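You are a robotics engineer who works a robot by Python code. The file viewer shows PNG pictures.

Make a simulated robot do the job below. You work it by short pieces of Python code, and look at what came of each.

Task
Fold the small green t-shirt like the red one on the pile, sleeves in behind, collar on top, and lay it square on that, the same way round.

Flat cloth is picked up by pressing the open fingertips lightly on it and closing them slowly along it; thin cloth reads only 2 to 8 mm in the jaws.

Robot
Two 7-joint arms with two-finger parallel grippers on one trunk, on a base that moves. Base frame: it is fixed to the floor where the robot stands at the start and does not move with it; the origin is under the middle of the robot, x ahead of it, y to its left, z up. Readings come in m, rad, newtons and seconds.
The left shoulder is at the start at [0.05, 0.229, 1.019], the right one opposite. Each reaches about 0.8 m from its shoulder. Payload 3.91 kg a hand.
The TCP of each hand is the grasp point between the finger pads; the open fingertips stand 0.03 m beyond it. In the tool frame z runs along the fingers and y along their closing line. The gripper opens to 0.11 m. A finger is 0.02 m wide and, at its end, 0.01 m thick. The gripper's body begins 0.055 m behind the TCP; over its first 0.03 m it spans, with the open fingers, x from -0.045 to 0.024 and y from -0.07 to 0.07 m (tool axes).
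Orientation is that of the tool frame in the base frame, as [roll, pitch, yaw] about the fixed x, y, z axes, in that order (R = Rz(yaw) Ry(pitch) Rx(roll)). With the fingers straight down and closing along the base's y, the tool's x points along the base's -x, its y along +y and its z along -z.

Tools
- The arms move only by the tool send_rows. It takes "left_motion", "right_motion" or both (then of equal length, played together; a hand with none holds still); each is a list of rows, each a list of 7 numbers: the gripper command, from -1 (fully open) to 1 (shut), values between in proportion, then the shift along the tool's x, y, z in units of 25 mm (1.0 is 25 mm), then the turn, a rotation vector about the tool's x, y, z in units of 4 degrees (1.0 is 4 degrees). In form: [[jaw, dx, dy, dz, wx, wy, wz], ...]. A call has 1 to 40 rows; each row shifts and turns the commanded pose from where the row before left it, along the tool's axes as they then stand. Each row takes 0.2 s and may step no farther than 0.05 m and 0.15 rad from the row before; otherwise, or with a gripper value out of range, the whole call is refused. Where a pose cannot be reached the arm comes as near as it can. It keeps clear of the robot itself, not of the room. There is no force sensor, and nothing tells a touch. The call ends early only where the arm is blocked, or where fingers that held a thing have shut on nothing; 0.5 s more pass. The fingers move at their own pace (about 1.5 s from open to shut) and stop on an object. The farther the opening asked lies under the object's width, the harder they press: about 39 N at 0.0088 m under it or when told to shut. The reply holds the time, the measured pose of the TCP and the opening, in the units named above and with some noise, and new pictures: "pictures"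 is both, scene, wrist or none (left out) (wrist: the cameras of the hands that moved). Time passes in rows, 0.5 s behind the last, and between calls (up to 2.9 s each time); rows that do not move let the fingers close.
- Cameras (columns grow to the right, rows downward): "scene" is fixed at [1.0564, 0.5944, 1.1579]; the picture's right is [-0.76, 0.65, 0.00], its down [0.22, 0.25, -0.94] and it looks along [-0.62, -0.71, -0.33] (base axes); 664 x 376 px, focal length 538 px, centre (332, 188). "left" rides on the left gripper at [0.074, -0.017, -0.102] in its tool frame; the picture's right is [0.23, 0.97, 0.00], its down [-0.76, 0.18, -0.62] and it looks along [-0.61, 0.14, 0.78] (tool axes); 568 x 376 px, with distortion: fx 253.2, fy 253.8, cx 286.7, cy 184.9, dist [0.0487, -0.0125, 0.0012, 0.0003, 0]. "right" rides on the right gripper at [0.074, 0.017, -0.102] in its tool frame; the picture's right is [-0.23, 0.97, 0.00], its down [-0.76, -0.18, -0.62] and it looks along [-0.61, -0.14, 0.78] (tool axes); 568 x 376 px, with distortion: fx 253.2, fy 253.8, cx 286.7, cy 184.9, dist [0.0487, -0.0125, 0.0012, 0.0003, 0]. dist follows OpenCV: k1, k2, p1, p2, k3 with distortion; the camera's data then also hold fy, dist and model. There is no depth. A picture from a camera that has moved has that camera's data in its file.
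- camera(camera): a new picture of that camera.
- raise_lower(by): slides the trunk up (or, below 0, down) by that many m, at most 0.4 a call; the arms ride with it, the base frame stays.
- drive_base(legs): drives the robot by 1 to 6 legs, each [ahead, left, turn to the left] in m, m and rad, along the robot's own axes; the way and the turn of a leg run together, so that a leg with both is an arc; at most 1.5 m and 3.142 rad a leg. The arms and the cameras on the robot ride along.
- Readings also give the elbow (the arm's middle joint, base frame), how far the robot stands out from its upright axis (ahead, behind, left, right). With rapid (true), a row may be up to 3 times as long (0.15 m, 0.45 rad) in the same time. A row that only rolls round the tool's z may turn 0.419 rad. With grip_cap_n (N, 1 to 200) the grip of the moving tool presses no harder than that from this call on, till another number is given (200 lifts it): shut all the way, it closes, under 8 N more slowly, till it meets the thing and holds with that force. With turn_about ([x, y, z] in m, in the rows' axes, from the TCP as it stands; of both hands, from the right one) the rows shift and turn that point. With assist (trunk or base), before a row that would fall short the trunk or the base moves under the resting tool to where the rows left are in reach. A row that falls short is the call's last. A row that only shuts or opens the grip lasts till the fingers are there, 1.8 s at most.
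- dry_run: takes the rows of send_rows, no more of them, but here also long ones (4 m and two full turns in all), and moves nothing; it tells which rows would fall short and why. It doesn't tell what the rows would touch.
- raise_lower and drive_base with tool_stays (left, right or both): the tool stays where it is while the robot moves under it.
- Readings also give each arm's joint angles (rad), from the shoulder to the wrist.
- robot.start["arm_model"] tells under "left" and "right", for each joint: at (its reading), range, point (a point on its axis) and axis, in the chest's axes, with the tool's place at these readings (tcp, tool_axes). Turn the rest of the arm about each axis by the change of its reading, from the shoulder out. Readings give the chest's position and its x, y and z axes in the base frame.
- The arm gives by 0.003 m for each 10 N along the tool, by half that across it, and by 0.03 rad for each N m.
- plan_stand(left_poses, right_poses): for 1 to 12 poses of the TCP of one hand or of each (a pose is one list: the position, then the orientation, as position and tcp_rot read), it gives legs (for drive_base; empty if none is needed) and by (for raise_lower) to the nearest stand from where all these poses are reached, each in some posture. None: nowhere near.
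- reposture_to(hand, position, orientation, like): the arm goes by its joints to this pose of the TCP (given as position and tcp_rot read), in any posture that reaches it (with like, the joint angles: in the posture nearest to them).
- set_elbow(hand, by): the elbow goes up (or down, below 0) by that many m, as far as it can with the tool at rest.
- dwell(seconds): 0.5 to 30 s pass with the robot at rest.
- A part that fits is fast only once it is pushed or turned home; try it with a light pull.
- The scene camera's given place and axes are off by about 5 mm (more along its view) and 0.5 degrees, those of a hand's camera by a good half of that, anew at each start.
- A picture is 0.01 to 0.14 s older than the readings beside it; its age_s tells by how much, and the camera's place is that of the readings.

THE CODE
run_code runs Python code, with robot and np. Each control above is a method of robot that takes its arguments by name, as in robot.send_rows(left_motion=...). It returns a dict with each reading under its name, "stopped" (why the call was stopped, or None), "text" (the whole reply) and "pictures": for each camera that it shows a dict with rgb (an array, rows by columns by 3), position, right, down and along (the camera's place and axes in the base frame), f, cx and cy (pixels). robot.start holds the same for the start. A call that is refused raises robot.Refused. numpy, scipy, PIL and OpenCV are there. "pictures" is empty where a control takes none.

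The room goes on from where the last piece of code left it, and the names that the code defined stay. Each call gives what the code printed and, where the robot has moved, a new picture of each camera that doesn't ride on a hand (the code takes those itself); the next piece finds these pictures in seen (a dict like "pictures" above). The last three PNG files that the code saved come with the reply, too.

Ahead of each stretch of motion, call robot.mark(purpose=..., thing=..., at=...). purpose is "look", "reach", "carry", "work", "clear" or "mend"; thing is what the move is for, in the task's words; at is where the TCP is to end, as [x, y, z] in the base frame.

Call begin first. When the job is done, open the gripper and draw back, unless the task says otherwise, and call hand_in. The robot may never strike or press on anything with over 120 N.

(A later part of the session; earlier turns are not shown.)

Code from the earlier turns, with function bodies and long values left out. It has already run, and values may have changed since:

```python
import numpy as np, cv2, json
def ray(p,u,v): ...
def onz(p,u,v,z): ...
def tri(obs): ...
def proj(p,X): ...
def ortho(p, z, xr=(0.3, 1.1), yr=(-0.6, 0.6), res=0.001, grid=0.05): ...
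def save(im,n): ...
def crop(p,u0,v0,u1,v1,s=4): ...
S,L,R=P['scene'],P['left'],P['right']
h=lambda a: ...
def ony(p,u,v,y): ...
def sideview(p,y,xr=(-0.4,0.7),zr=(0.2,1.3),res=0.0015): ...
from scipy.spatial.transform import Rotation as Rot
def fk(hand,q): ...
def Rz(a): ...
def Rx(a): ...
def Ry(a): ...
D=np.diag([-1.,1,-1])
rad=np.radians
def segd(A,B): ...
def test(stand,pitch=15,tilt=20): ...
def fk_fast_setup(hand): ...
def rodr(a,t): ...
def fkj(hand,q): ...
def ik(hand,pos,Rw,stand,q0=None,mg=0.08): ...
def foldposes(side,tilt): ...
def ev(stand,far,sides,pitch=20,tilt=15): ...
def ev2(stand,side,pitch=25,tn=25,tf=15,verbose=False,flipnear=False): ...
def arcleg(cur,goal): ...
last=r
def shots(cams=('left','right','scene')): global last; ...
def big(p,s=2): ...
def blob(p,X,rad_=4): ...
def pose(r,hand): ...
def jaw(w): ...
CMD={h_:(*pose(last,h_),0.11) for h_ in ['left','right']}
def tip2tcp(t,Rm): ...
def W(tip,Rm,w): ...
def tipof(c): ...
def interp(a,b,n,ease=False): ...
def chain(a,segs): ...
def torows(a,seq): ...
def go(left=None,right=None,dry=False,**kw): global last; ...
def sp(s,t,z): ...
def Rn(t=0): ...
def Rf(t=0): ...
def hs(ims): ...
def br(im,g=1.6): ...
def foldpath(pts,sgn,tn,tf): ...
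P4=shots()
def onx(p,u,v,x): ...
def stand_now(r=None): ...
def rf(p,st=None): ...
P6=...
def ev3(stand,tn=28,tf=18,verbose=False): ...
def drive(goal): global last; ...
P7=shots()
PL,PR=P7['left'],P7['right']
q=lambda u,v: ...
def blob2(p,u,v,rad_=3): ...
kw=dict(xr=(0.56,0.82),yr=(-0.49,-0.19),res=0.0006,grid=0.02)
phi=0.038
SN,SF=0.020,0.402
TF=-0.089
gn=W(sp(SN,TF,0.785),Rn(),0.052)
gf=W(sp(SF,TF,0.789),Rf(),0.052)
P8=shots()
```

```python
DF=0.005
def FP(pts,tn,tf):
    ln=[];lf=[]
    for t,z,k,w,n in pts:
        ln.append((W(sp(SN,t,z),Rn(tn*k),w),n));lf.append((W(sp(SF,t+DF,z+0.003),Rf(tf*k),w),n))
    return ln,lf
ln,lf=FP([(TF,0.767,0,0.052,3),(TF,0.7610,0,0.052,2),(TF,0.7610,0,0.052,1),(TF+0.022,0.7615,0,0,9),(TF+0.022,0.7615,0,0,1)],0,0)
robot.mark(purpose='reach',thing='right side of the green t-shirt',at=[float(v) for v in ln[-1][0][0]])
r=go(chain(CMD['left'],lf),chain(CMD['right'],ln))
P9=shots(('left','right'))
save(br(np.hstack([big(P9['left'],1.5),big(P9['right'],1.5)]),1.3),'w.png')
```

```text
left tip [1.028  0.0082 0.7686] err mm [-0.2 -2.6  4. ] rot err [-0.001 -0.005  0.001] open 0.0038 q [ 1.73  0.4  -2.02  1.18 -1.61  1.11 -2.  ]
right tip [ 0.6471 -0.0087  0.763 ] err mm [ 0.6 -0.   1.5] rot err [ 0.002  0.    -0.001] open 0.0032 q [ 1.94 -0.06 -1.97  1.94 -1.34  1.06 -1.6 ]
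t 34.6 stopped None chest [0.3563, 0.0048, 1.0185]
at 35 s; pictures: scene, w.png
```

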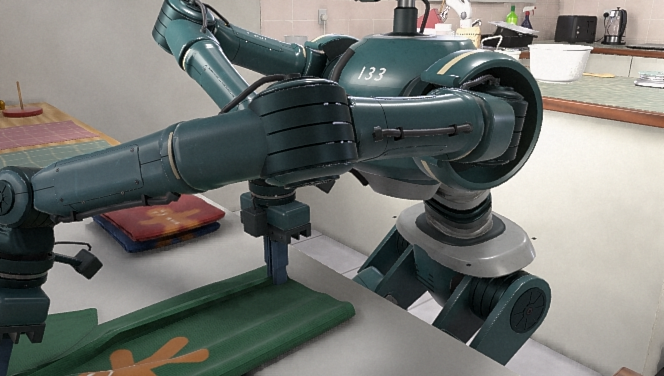

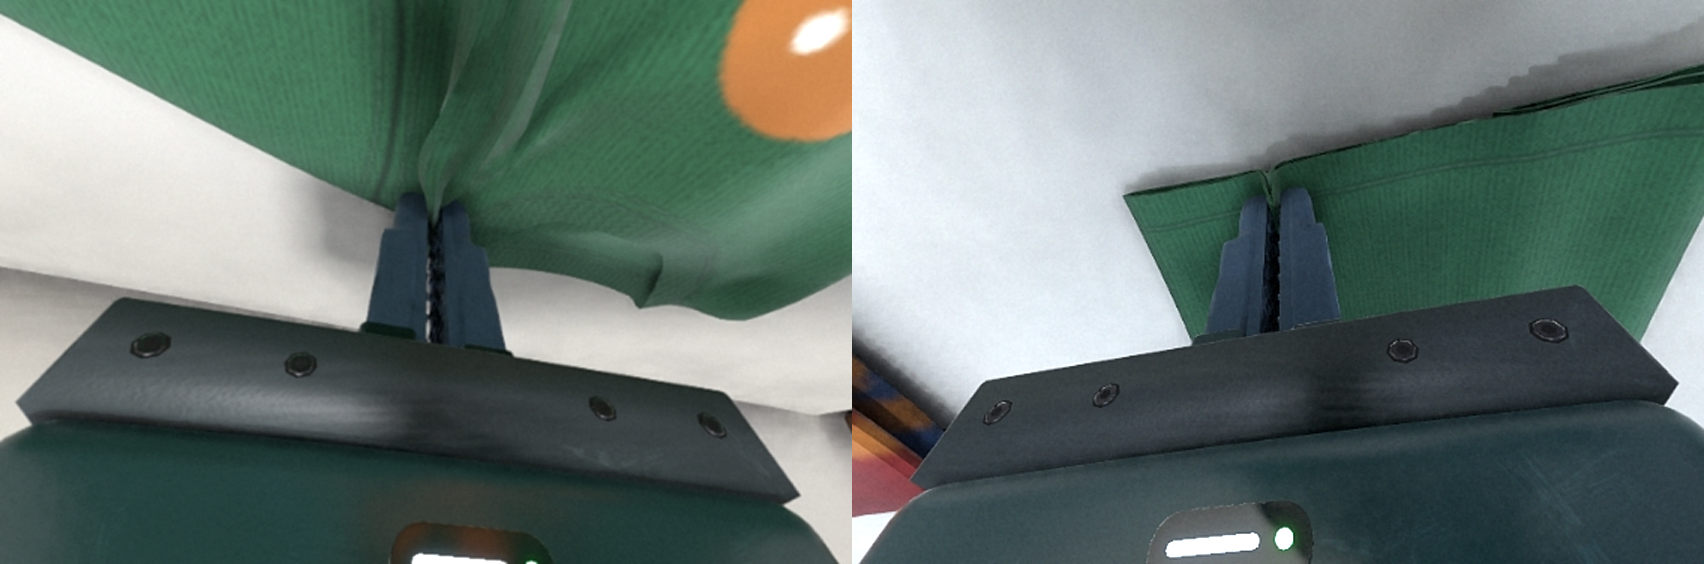

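```python
ln,lf=FP([(-0.06,0.785,0.1,0,2),(-0.015,0.85,0.5,0,5),(0.045,0.908,0.85,0,5),(0.082,0.937,1,0,4)],24,14)
l=chain(CMD['left'],lf);r_=chain(CMD['right'],ln)
rr=go(l,r_,dry=True)
if 'every row is in reach' in rr['text']:
    robot.mark(purpose='work',thing='right side and sleeve of the green t-shirt',at=[float(v) for v in ln[-1][0][0]])
    r=go(l,r_)
    P10=shots()
    save(br(np.hstack([big(P10['left'],1.5),big(P10['right'],1.5)]),1.3),'w.png')
    save(br(big(P10['scene']),1.2),'s.png')
    save(br(crop(P10['right'],160,0,360,220,5),1.5),'hem.png')
```

```text
every row is in reach
left tip [1.0213 0.1586 0.9402] err mm [-1.1 -1.   0.2] rot err [-0.002  0.001 -0.001] open 0.0038 q [ 2.08  0.65 -2.02  1.31 -1.58  1.52 -2.29]
right tip [0.642  0.1399 0.938 ] err mm [ 1.1 -0.4  1. ] rot err [ 0.004  0.    -0.004] open 0.0032 q [ 2.04 -0.12 -1.54  1.72 -1.09  1.06 -1.64]
t 38.4 stopped None chest [0.3568, 0.0048, 1.0196]
at 39 s; pictures: scene, w.png, s.png, hem.png
```

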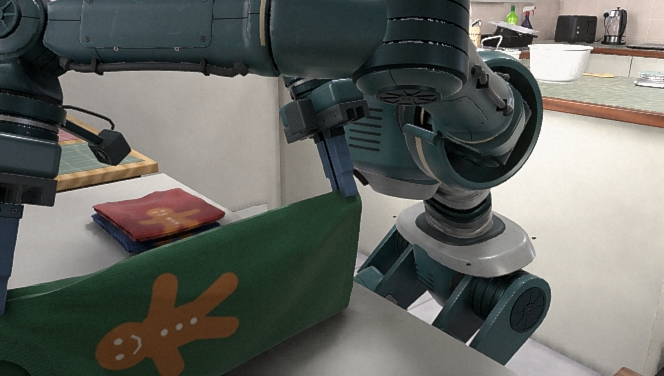

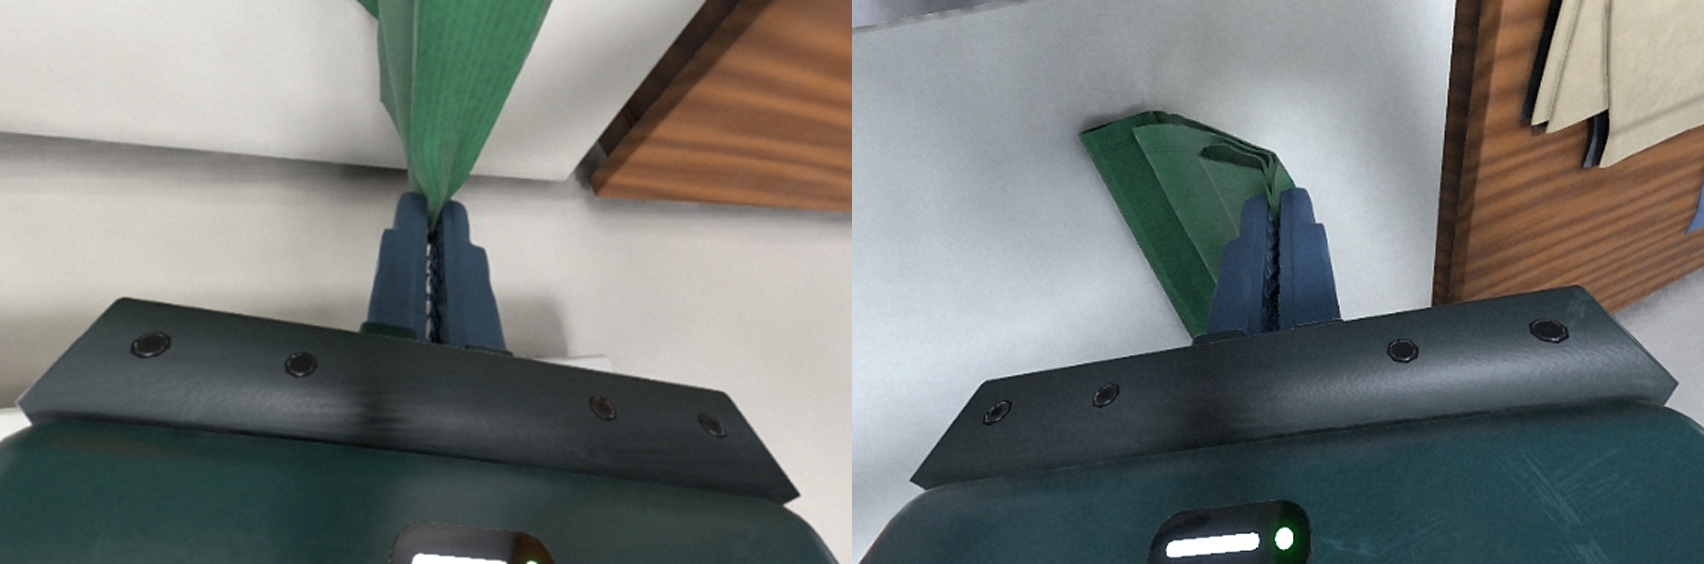

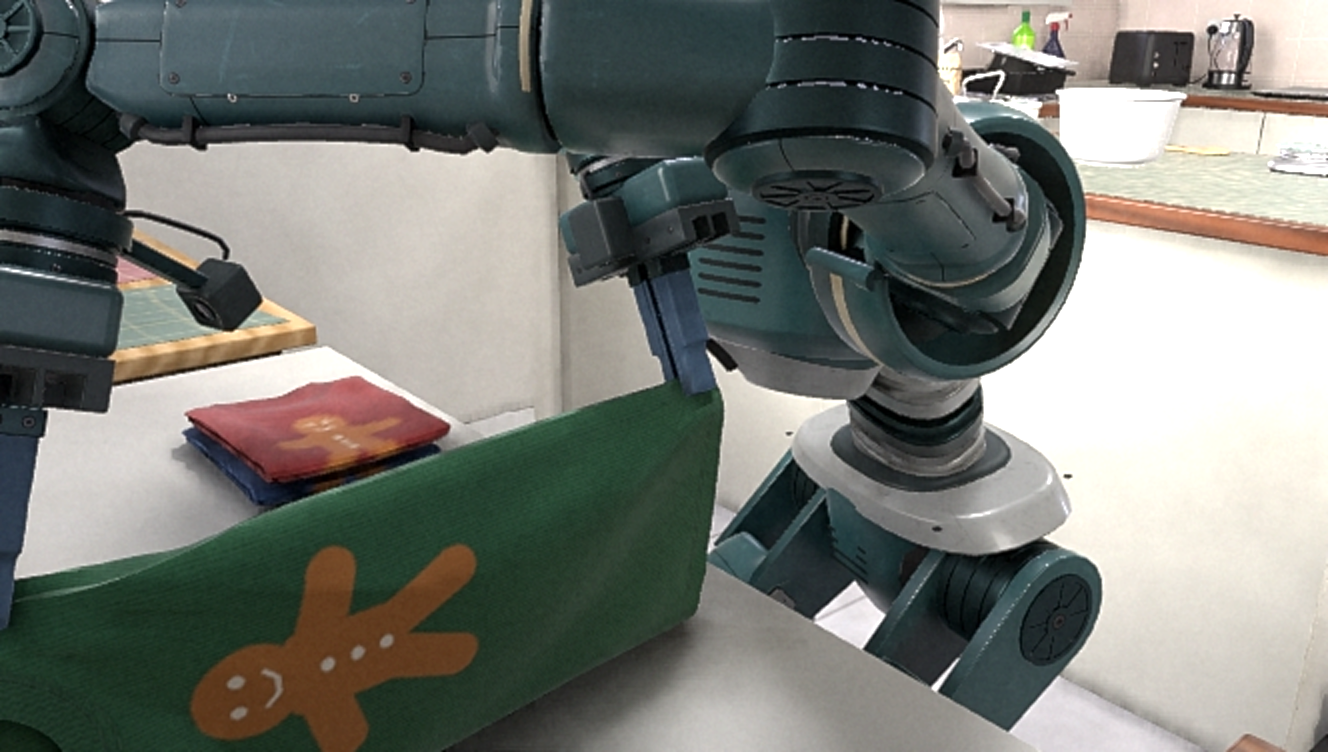

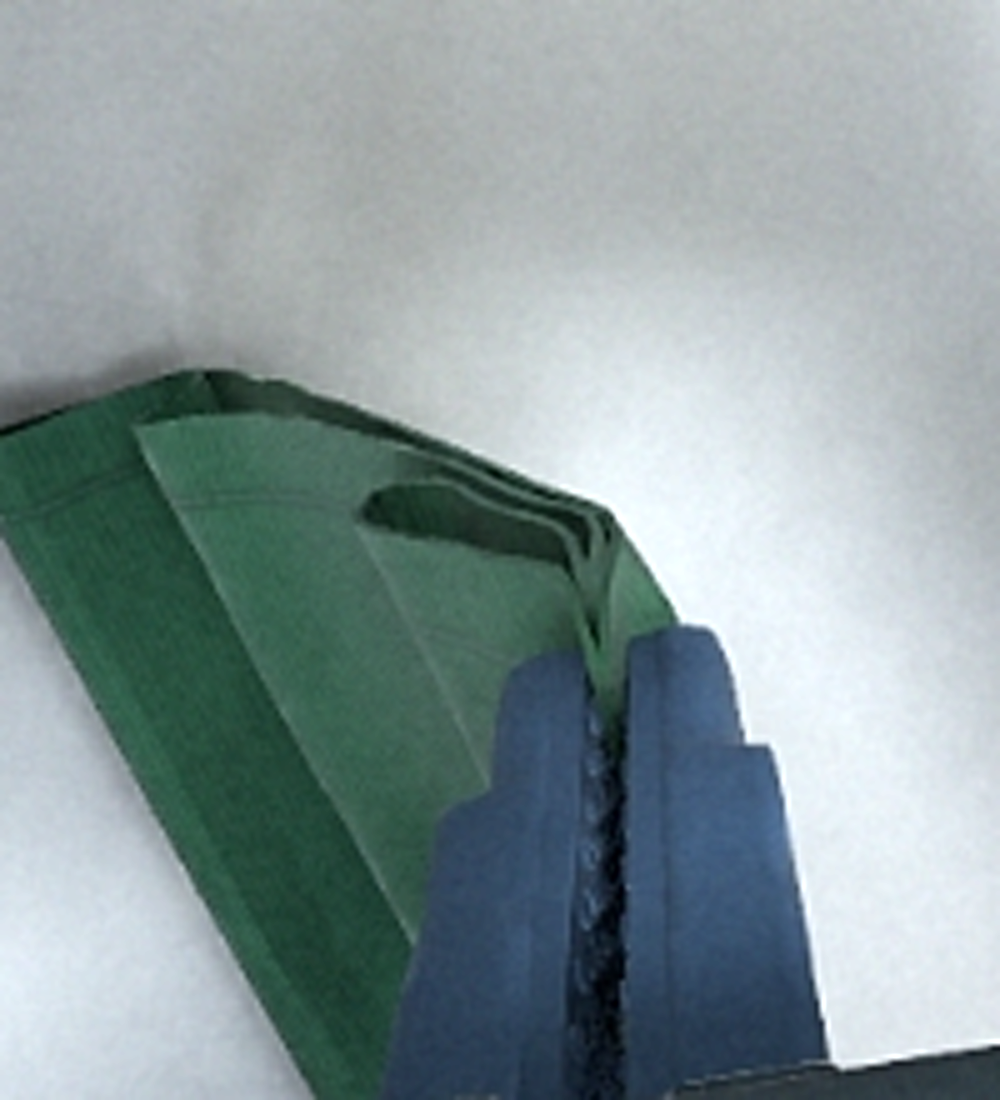

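```python
p=P10['right']
print('flap1 seam',onz(p,152,88,0.763).round(3))
print('bottom',onz(p,200,74,0.763).round(3),onx(p,200,74,0.622).round(3))
for nm,u,v in [('loop',187,85.6),('loop mid',220,83),('flap2',233,102),('f',280,101),('f2',216,76)]:
    print(nm,[onx(p,u,v,x).round(3) for x in (0.62,0.626,0.632)])
print('scene bottom corner',onz(P10['scene'],349,307,0.765).round(3),tri([(P10['scene'],349,307),(p,200,74)]))
save(br(crop(P10['left'],200,0,400,160,6),1.3),'far.png')
save(br(crop(P10['right'],140,60,310,160,8),1.7),'hem.png')
```

```text
flap1 seam [0.624 0.07  0.763]
bottom [0.624 0.119 0.763] [0.622 0.119 0.774]
loop [array([0.62 , 0.102, 0.817]), array([0.626, 0.102, 0.787]), array([0.632, 0.102, 0.758])]
loop mid [array([0.62 , 0.126, 0.844]), array([0.626, 0.129, 0.817]), array([0.632, 0.133, 0.79 ])]
flap2 [array([0.62 , 0.123, 0.901]), array([0.626, 0.126, 0.881]), array([0.632, 0.129, 0.862])]
f [array([0.62 , 0.145, 0.928]), array([0.626, 0.151, 0.911]), array([0.632, 0.156, 0.894])]
f2 [array([0.62 , 0.128, 0.815]), array([0.626, 0.132, 0.785]), array([0.632, 0.136, 0.754])]
scene bottom corner [0.624 0.128 0.765] (array([0.62211933, 0.12166992, 0.76144115]), array([0.003, 0.003]))
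at 39 s; pictures: far.png, hem.png
```

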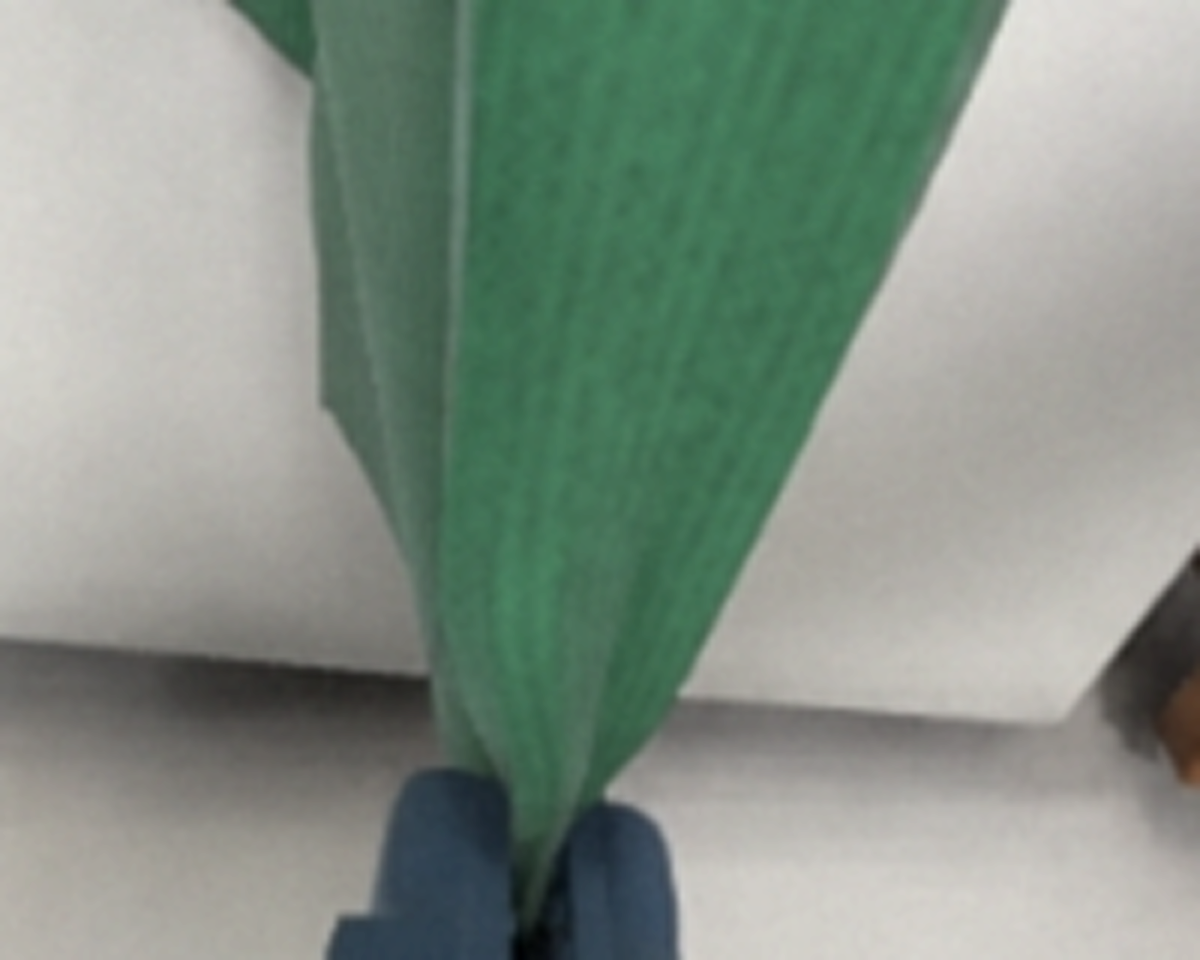

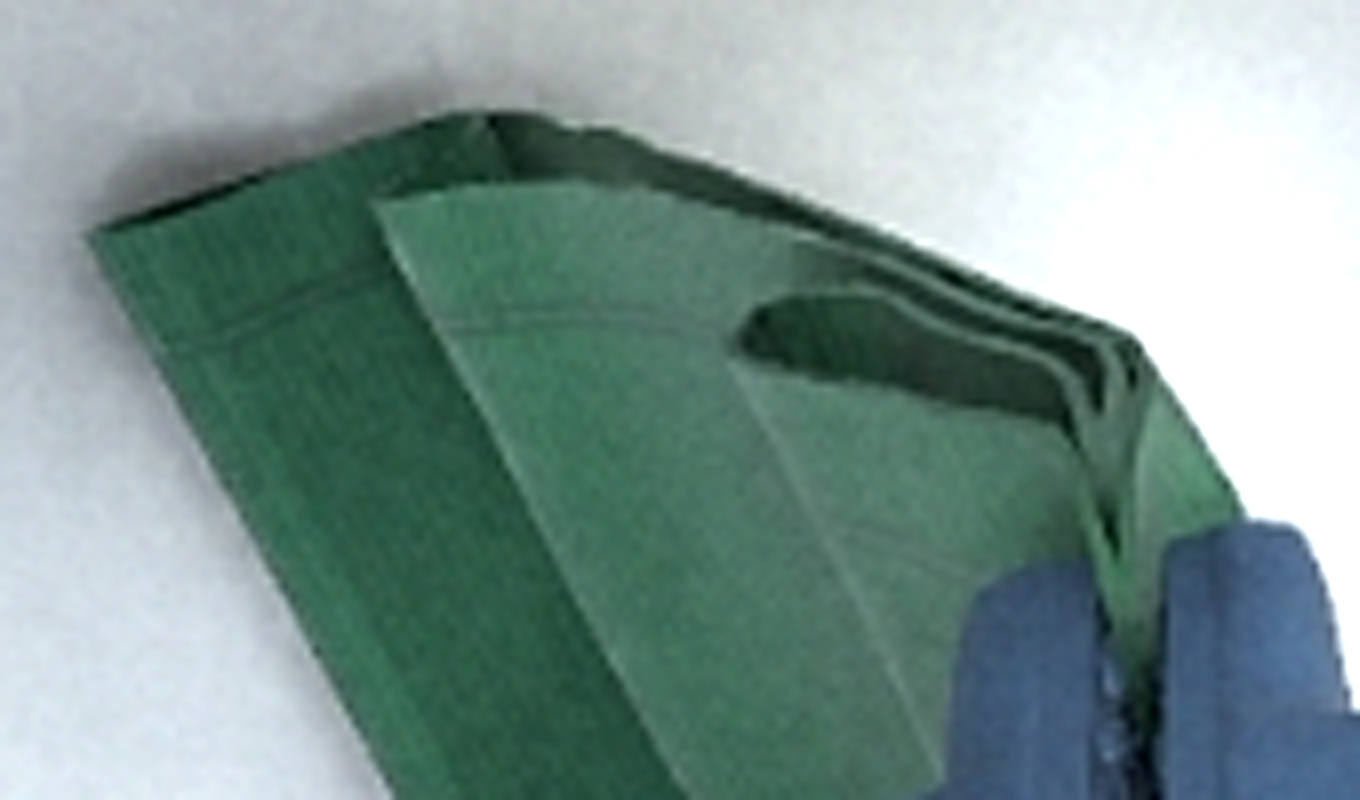

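```python
print('dark piece',onz(P10['left'],240,1,0.765).round(3),onz(P10['left'],252,13,0.765).round(3),onz(P10['left'],254,67,0.77).round(3))
def FP2(pts):
    ln=[];lf=[]
    for t,z,tn,tf,p,w,n in pts:
        ln.append((W(sp(SN,t,z),Rn(tn),w),n));lf.append((W(sp(SF,t+DF,z+0.003),Rz(phi)@Rx(rad(tf))@Ry(rad(-p))@D,w),n))
    return ln,lf
for pp in (24,28,32):
    up=[(0.0,1.04,14,5,(20+pp)/2,0,5),(-0.11,1.125,5,-5,pp,0,6)]
    dn=[(-0.06,1.095,8,0,pp,0,2),(0.082,0.955,24,14,21,0,8)]
    ln,lf=FP2(up+dn)
    go(chain(CMD['left'],lf),chain(CMD['right'],ln),dry=True)
    st=stand_now();ql=np.array(last['left_joint angles']);qr=np.array(last['right_joint angles']);o=[]
    for a,b in zip(chain(CMD['left'],lf),chain(CMD['right'],ln)):
        ql,e1,A=ik('left',a[0],a[1],st,ql);qr,e2,B=ik('right',b[0],b[1],st,qr);o.append((round(e1,3),round(e2,3),round(segd(A,B),2),round(ql[3],2),round(ql[5],2),round(qr[5],2)))
    print(np.array(o)[[0,4,8,10,12,16,20]])
```

```text
dark piece [1.033 0.146 0.765] [1.041 0.158 0.765] [1.094 0.167 0.77 ]
every row is in reach
[[0.    0.    0.17  1.27  1.53  1.14 ]
 [0.    0.    0.19  1.03  1.6   1.46 ]
 [0.    0.    0.21  0.68  1.63  1.71 ]
 [0.004 0.    0.2   0.45  1.63  1.83 ]
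 [0.    0.    0.21  0.75  1.62  1.69 ]
 [0.    0.    0.19  1.1   1.58  1.39 ]
 [0.    0.    0.17  1.31  1.53  1.09 ]]
every row is in reach
[[0.   0.   0.17 1.28 1.53 1.14]
 [0.   0.   0.19 1.09 1.57 1.46]
 [0.   0.   0.22 0.81 1.58 1.71]
 [0.   0.   0.21 0.58 1.58 1.83]
 [0.   0.   0.22 0.89 1.57 1.69]
 [0.   0.   0.19 1.15 1.55 1.39]
 [0.   0.   0.17 1.31 1.53 1.09]]
every row is in reach
[[0.   0.   0.17 1.29 1.52 1.14]
 [0.   0.   0.2  1.14 1.54 1.46]
 [0.   0.   0.23 0.92 1.53 1.71]
 [0.   0.   0.22 0.75 1.52 1.83]
 [0.   0.   0.22 1.   1.51 1.69]
 [0.   0.   0.19 1.2  1.53 1.39]
 [0.   0.   0.17 1.31 1.53 1.09]]
at 40 s; pictures: scene
```

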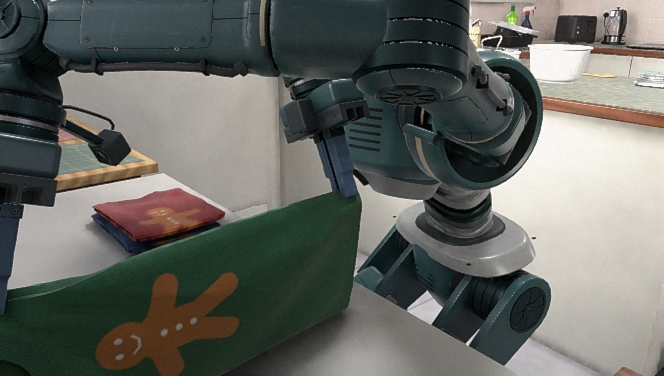

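```python
pp=27
ln,lf=FP2([(0.02,1.02,14,5,23,0,5),(-0.06,1.10,8,0,26,0,5),(-0.105,1.125,5,-4,pp,0,4)])
robot.mark(purpose='mend',thing='left sleeve of the green t-shirt',at=[float(v) for v in ln[-1][0][0]])
r=go(chain(CMD['left'],lf),chain(CMD['right'],ln))
P11=shots()
save(br(np.hstack([big(P11['left'],1.5),big(P11['right'],1.5)]),1.3),'w.png')
save(br(big(P11['scene']),1.4),'s.png')
```

```text
left tip [ 1.0285 -0.0283  1.128 ] err mm [-1.1 -1.1 -0.1] rot err [-0.    -0.003 -0.002] open 0.0038 q [ 2.17  0.1  -1.8   0.55 -1.4   1.6  -2.4 ]
right tip [ 0.6485 -0.0475  1.1258] err mm [ 0.5 -0.9  0.8] rot err [ 0.002  0.    -0.001] open 0.0032 q [ 2.31  0.18 -1.34  1.49 -0.8   1.84 -1.91]
t 42.9 stopped None chest [0.3569, 0.0048, 1.0195]
at 43 s; pictures: scene, w.png, s.png
```

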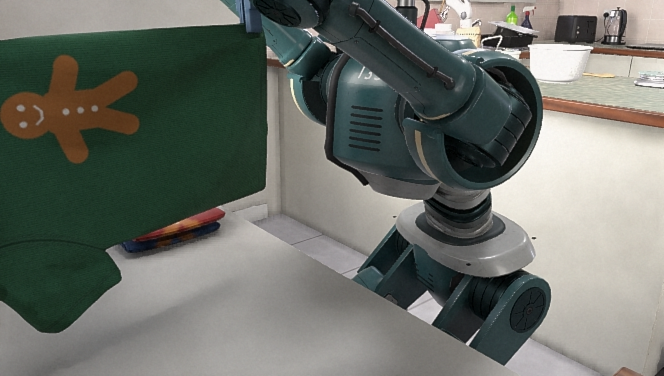

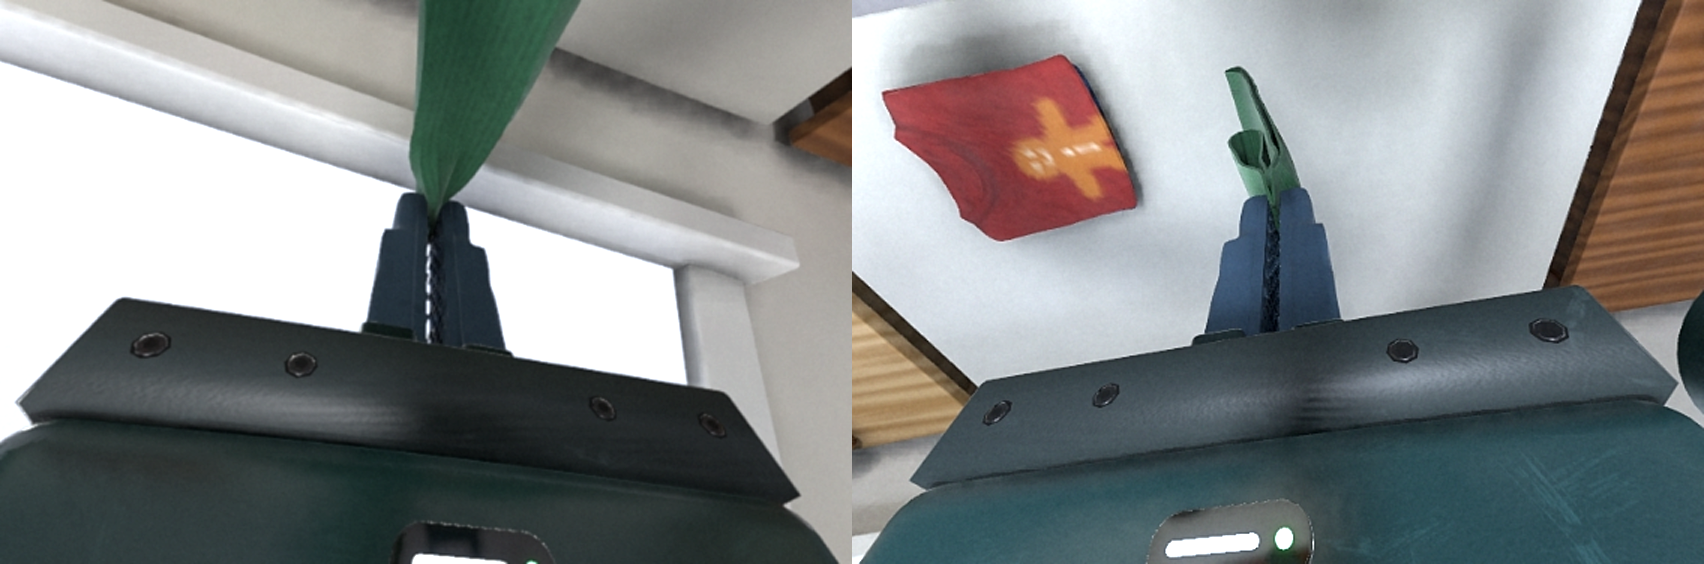

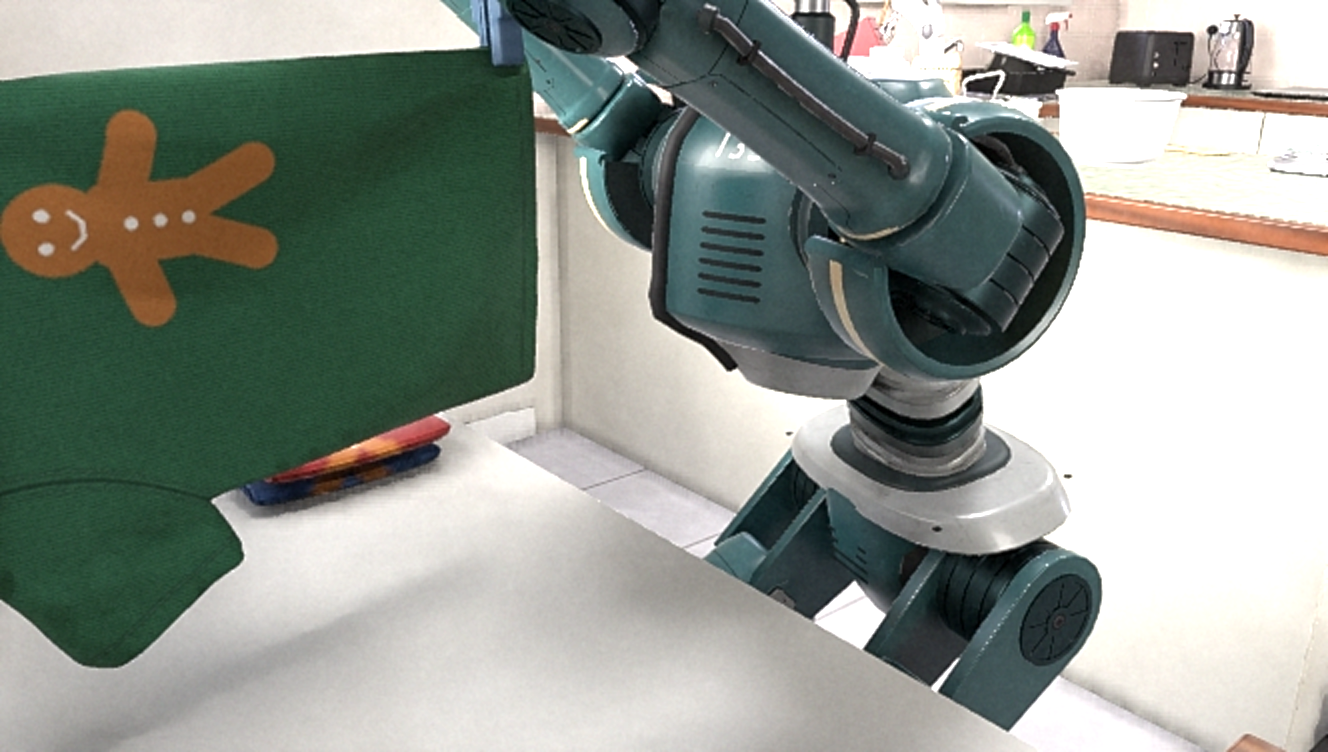

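```python
p=P11['scene']
for y in (-0.04,-0.03,-0.01,0.01):
    print(y,'tip',ony(p,52,333,y).round(3),'low',ony(p,121,278,y).round(3),'armpit',ony(p,106,249,y).round(3),'btn',ony(p,80,110,y).round(3))
print('hem corner',tri([(p,265,189),(P11['right'],*q(1232,68))]))
print('fingertip check',ony(p,254,32,-0.036).round(3))
save(br(crop(p,0,200,180,376,6),2.0),'s.png')
save(br(crop(P11['right'],220,30,330,160,8),1.5),'hem.png')
```

```text
-0.04 tip [ 0.951 -0.04   0.783] low [ 0.863 -0.04   0.825] armpit [ 0.876 -0.04   0.869] btn [ 0.881 -0.04   1.042]
-0.03 tip [ 0.953 -0.03   0.788] low [ 0.866 -0.03   0.83 ] armpit [ 0.879 -0.03   0.874] btn [ 0.883 -0.03   1.044]
-0.01 tip [ 0.956 -0.01   0.8  ] low [ 0.872 -0.01   0.841] armpit [ 0.884 -0.01   0.883] btn [ 0.889 -0.01   1.048]
0.01 tip [0.959 0.01  0.812] low [0.878 0.01  0.851] armpit [0.89  0.01  0.892] btn [0.895 0.01  1.051]
hem corner (array([ 0.62822622, -0.0649834 ,  0.8844736 ]), array([0.0034, 0.0034]))
fingertip check [ 0.65  -0.036  1.118]
at 43 s; pictures: s.png, hem.png
```

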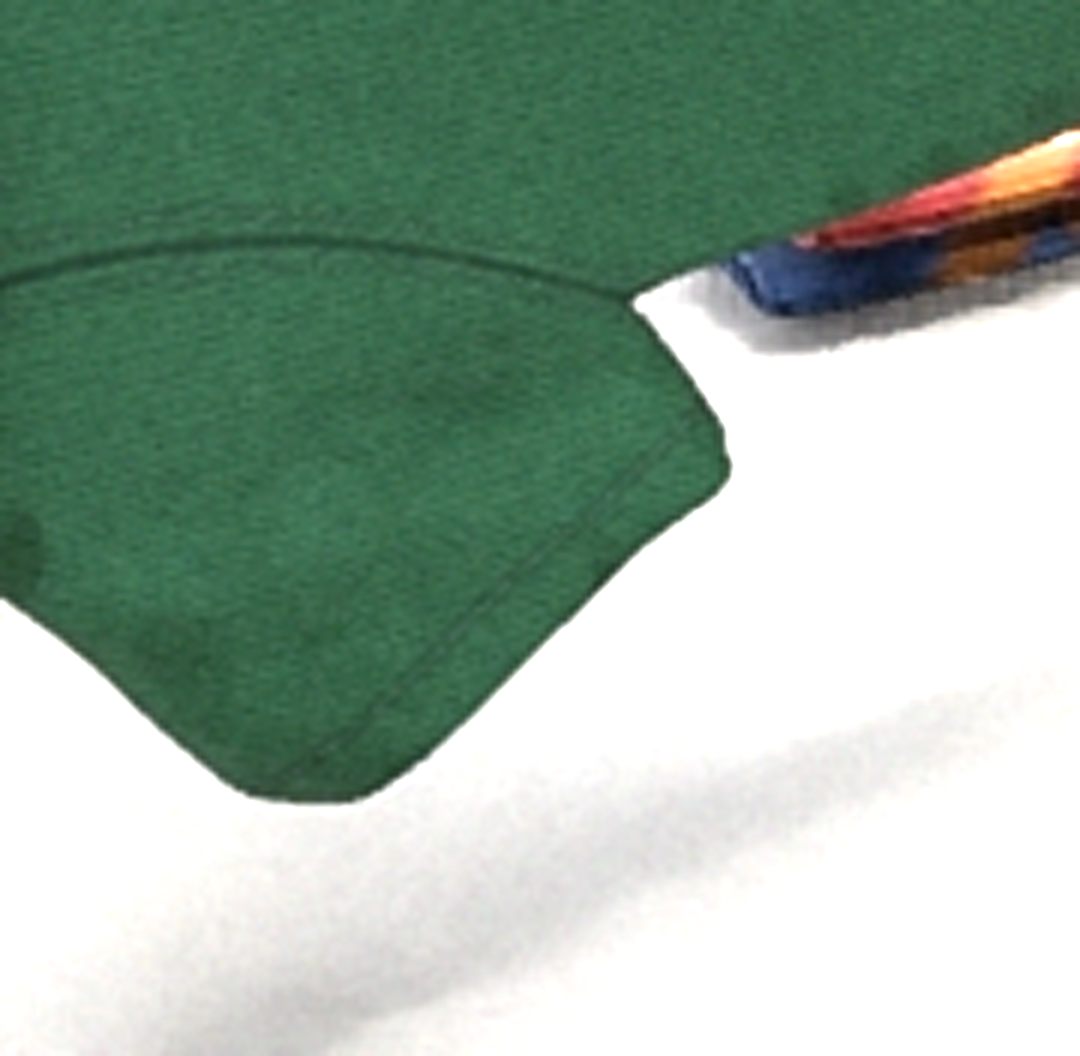

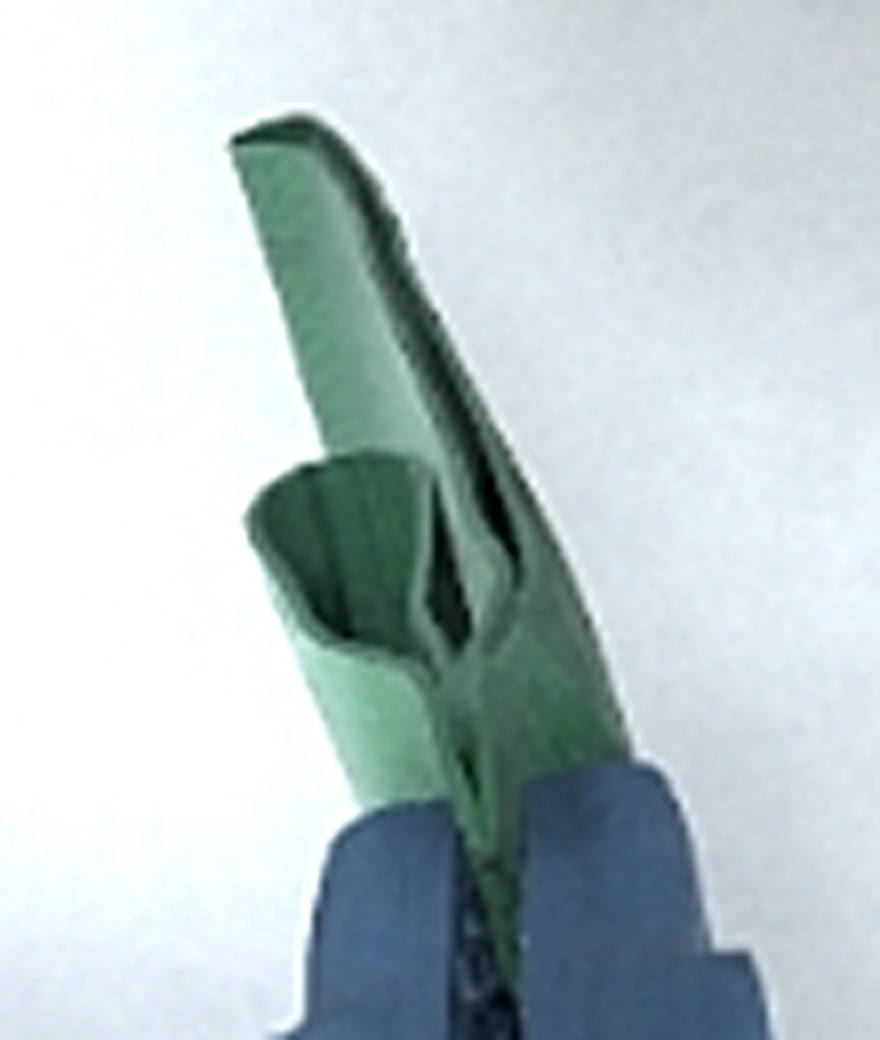

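```python
ln,lf=FP2([(-0.098,1.10,6,-3,27,0,2),(-0.025,1.066,11,2,25,0,3)])
robot.mark(purpose='work',thing='left side and sleeve of the green t-shirt',at=[float(v) for v in ln[-1][0][0]])
r=go(chain(CMD['left'],lf),chain(CMD['right'],ln))
P12=shots()
save(br(crop(P12['scene'],0,176,260,376,5),1.8),'s.png')
save(br(np.hstack([big(P12['left'],1.5),big(P12['right'],1.5)]),1.3),'w.png')
```

```text
left tip [1.0258 0.0516 1.0695] err mm [-0.6 -1.1  0.5] rot err [-0.004 -0.    -0.001] open 0.0038 q [ 2.18  0.4  -1.89  0.99 -1.42  1.56 -2.31]
right tip [0.6458 0.0324 1.0666] err mm [ 0.9 -1.   0.6] rot err [0.002 0.002 0.001] open 0.0032 q [ 2.23  0.06 -1.37  1.57 -0.85  1.58 -1.8 ]
t 45.2 stopped None chest [0.3568, 0.0045, 1.0189]
at 46 s; pictures: scene, s.png, w.png
```

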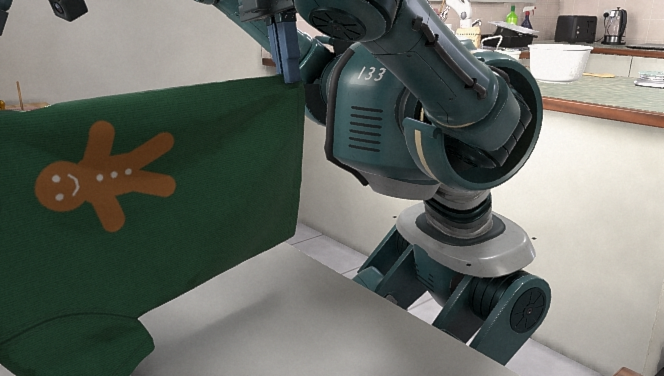

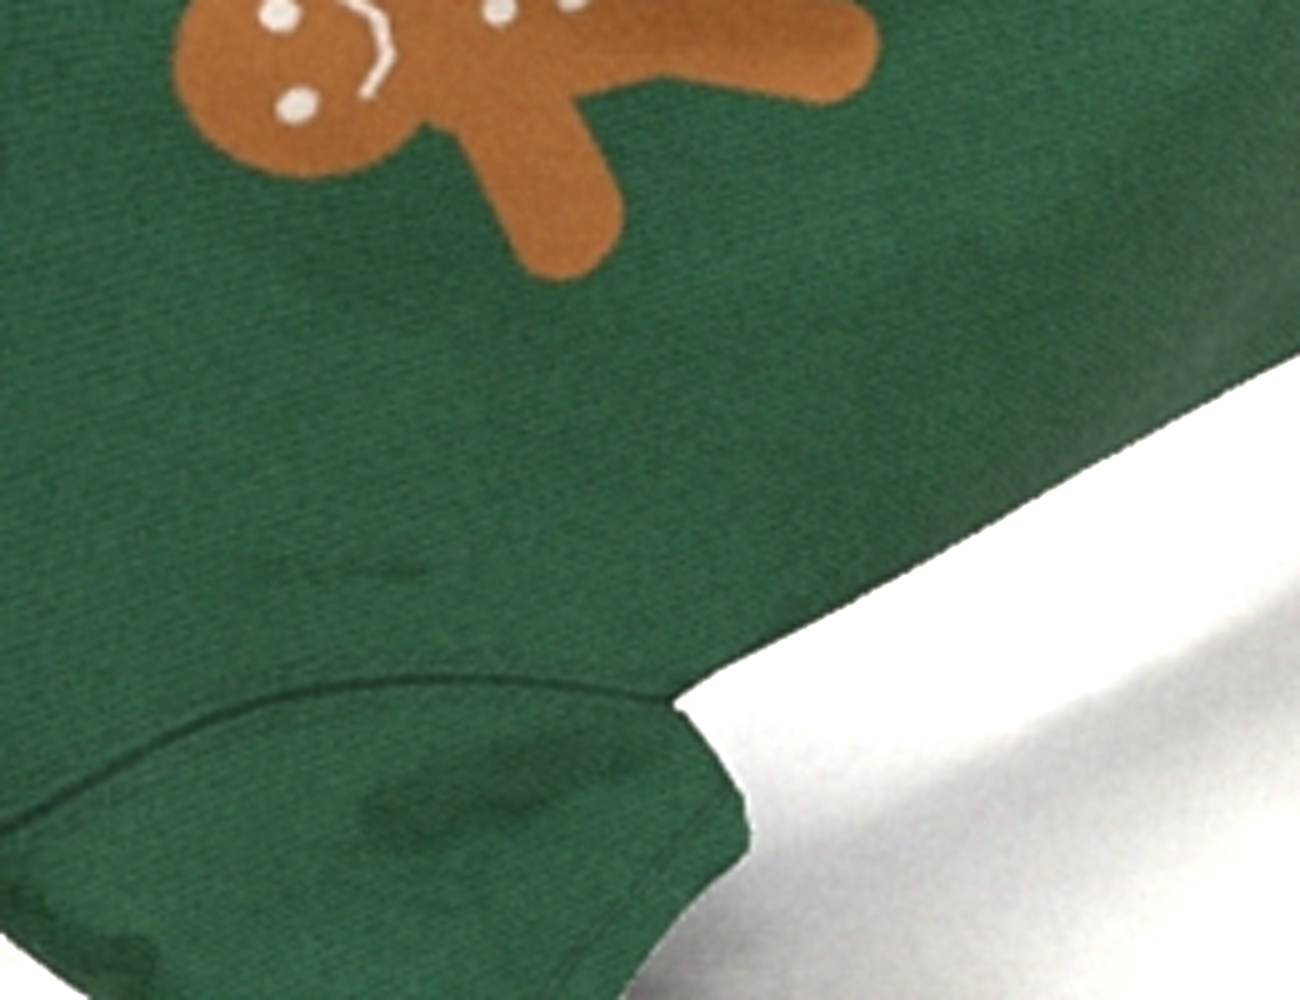

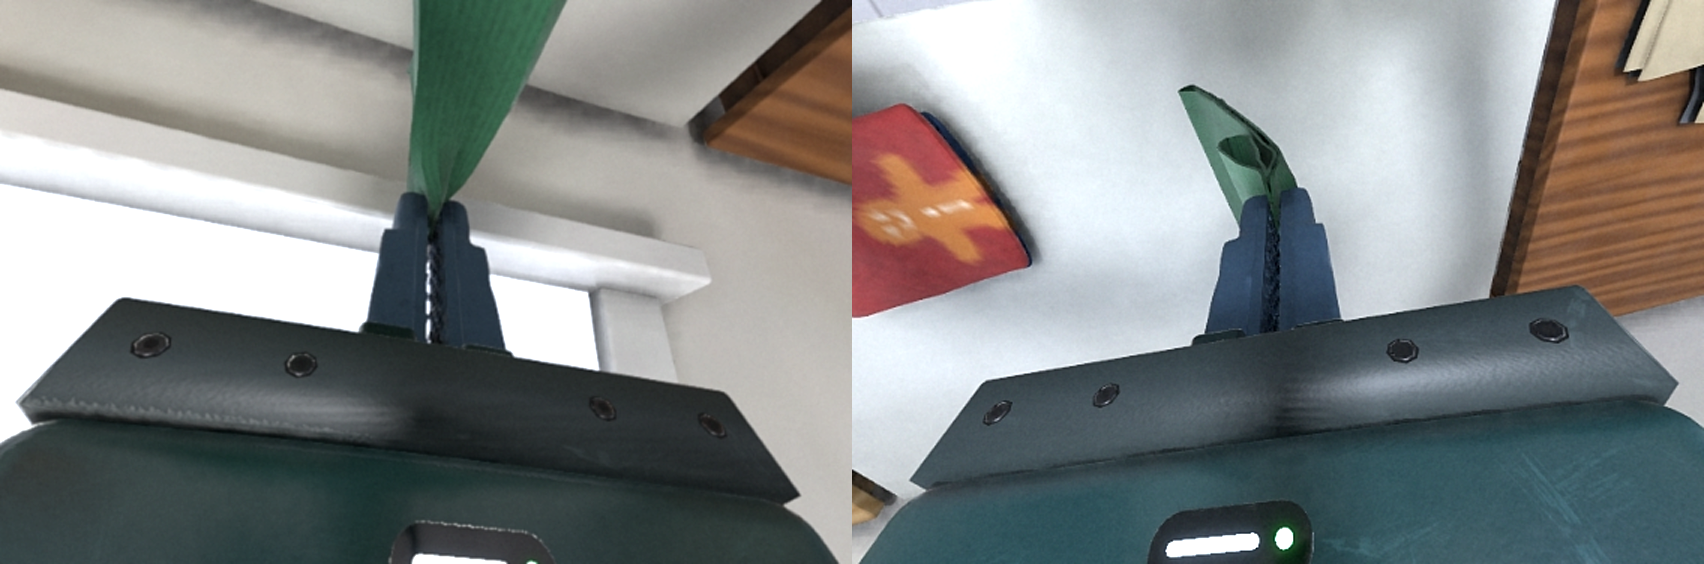

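```python
p=P12['scene']
for y in (0.0,0.02,0.04,0.06,0.08):
    print(y,'low',ony(p,152,348,y).round(3),'armpit',ony(p,137,318,y).round(3),'btn',ony(p,114,175,y).round(3),'seamtop',ony(p,80,313,y).round(3),'edgeL',ony(p,18,376,y).round(3),'edgeR',ony(p,126,376,y).round(3))
p=P11['scene']
for y in (-0.04,-0.03): print('before seamtop',ony(p,45,240,y).round(3))
print(tri([(P12['scene'],295,234),(P12['right'],*q(1185,88))]))
# views in the hanging plane
def hang(p,y0,z0):
    xs=np.arange(1.08,0.8,-0.0005);zs=np.arange(z0-0.15,z0-0.38,-0.0005)
    ZZ,XX=np.meshgrid(zs,xs,indexing='ij')
    uv=proj(p,np.stack([XX.ravel(),y0+(XX.ravel()-0.95)*0.05,ZZ.ravel()],1)).reshape(XX.shape+(2,)).astype(np.float32)
    return br(cv2.remap(p['rgb'],uv[...,0],uv[...,1],cv2.INTER_CUBIC),2)
save(hs([hang(P11['scene'],-0.032,1.128),hang(P12['scene'],0.048,1.0695)]),'s.png')
```

```text
0.0 low [0.85  0.    0.735] armpit [0.863 0.    0.786] btn [0.867 0.    0.973] seamtop [0.926 0.    0.819] edgeL [0.998 0.    0.769] edgeR [0.886 0.    0.711]
0.02 low [0.857 0.02  0.75 ] armpit [0.87  0.02  0.798] btn [0.873 0.02  0.979] seamtop [0.93 0.02 0.83] edgeL [1.    0.02  0.782] edgeR [0.892 0.02  0.726]
0.04 low [0.864 0.04  0.764] armpit [0.876 0.04  0.811] btn [0.879 0.04  0.985] seamtop [0.935 0.04  0.842] edgeL [1.002 0.04  0.795] edgeR [0.898 0.04  0.741]
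0.06 low [0.871 0.06  0.778] armpit [0.883 0.06  0.823] btn [0.886 0.06  0.991] seamtop [0.939 0.06  0.853] edgeL [1.004 0.06  0.808] edgeR [0.904 0.06  0.756]
0.08 low [0.877 0.08  0.792] armpit [0.889 0.08  0.836] btn [0.892 0.08  0.998] seamtop [0.943 0.08  0.864] edgeL [1.006 0.08  0.821] edgeR [0.909 0.08  0.771]
before seamtop [ 0.94  -0.04   0.901]
before seamtop [ 0.941 -0.03   0.905]
(array([ 6.25903586e-01, -2.92045371e-04,  8.31118132e-01]), array([0.0074, 0.0074]))
at 46 s; pictures: s.png
```

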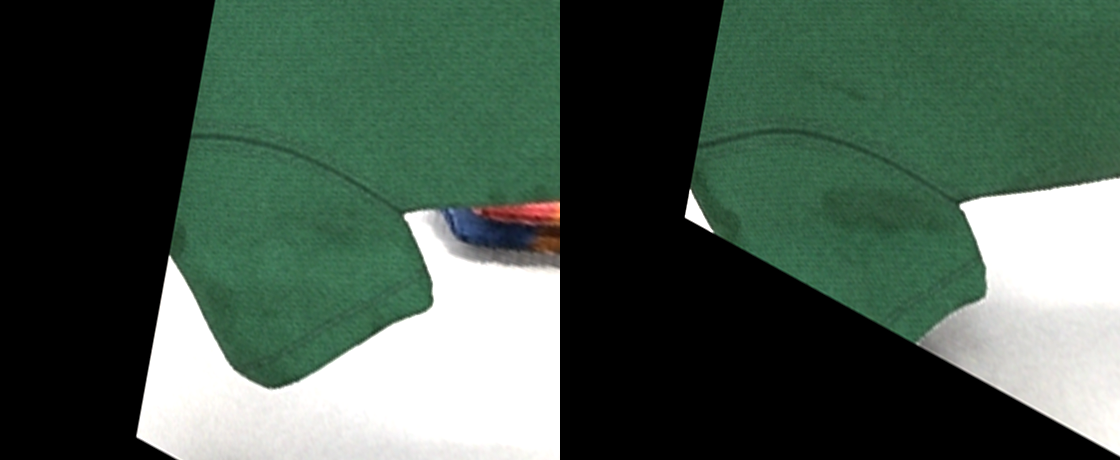

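```python
ln,lf=FP2([(0.012,1.068,26,6,24,0,3)])
r=go(chain(CMD['left'],lf),chain(CMD['right'],ln))
P13=shots()
print(proj(P13['right'],np.array([[0.95,0.04,0.76],[0.95,0.085,0.76],[0.95,0.13,0.76]])))
save(br(crop(P13['right'],120,60,320,250,6),1.5),'hem.png')
save(br(np.hstack([big(P13['left'],1.5),big(P13['right'],1.5)]),1.3),'w.png')
```

```text
left tip [1.0247 0.0889 1.0719] err mm [-0.4 -0.9  0.9] rot err [-0.001 -0.001  0.007] open 0.0038 q [ 2.21  0.45 -1.91  1.01 -1.44  1.62 -2.37]
right tip [0.6433 0.0691 1.0693] err mm [-0.2 -1.2  1.2] rot err [ 0.004 -0.001  0.001] open 0.0032 q [ 2.14  0.11 -1.32  1.66 -0.87  1.33 -1.76]
t 48.5 stopped None chest [0.3566, 0.0048, 1.0196]
[[241.68878986 219.40360414]
 [260.13878039 210.65307278]
 [277.8510624  202.26402891]]
at 49 s; pictures: scene, hem.png, w.png
```

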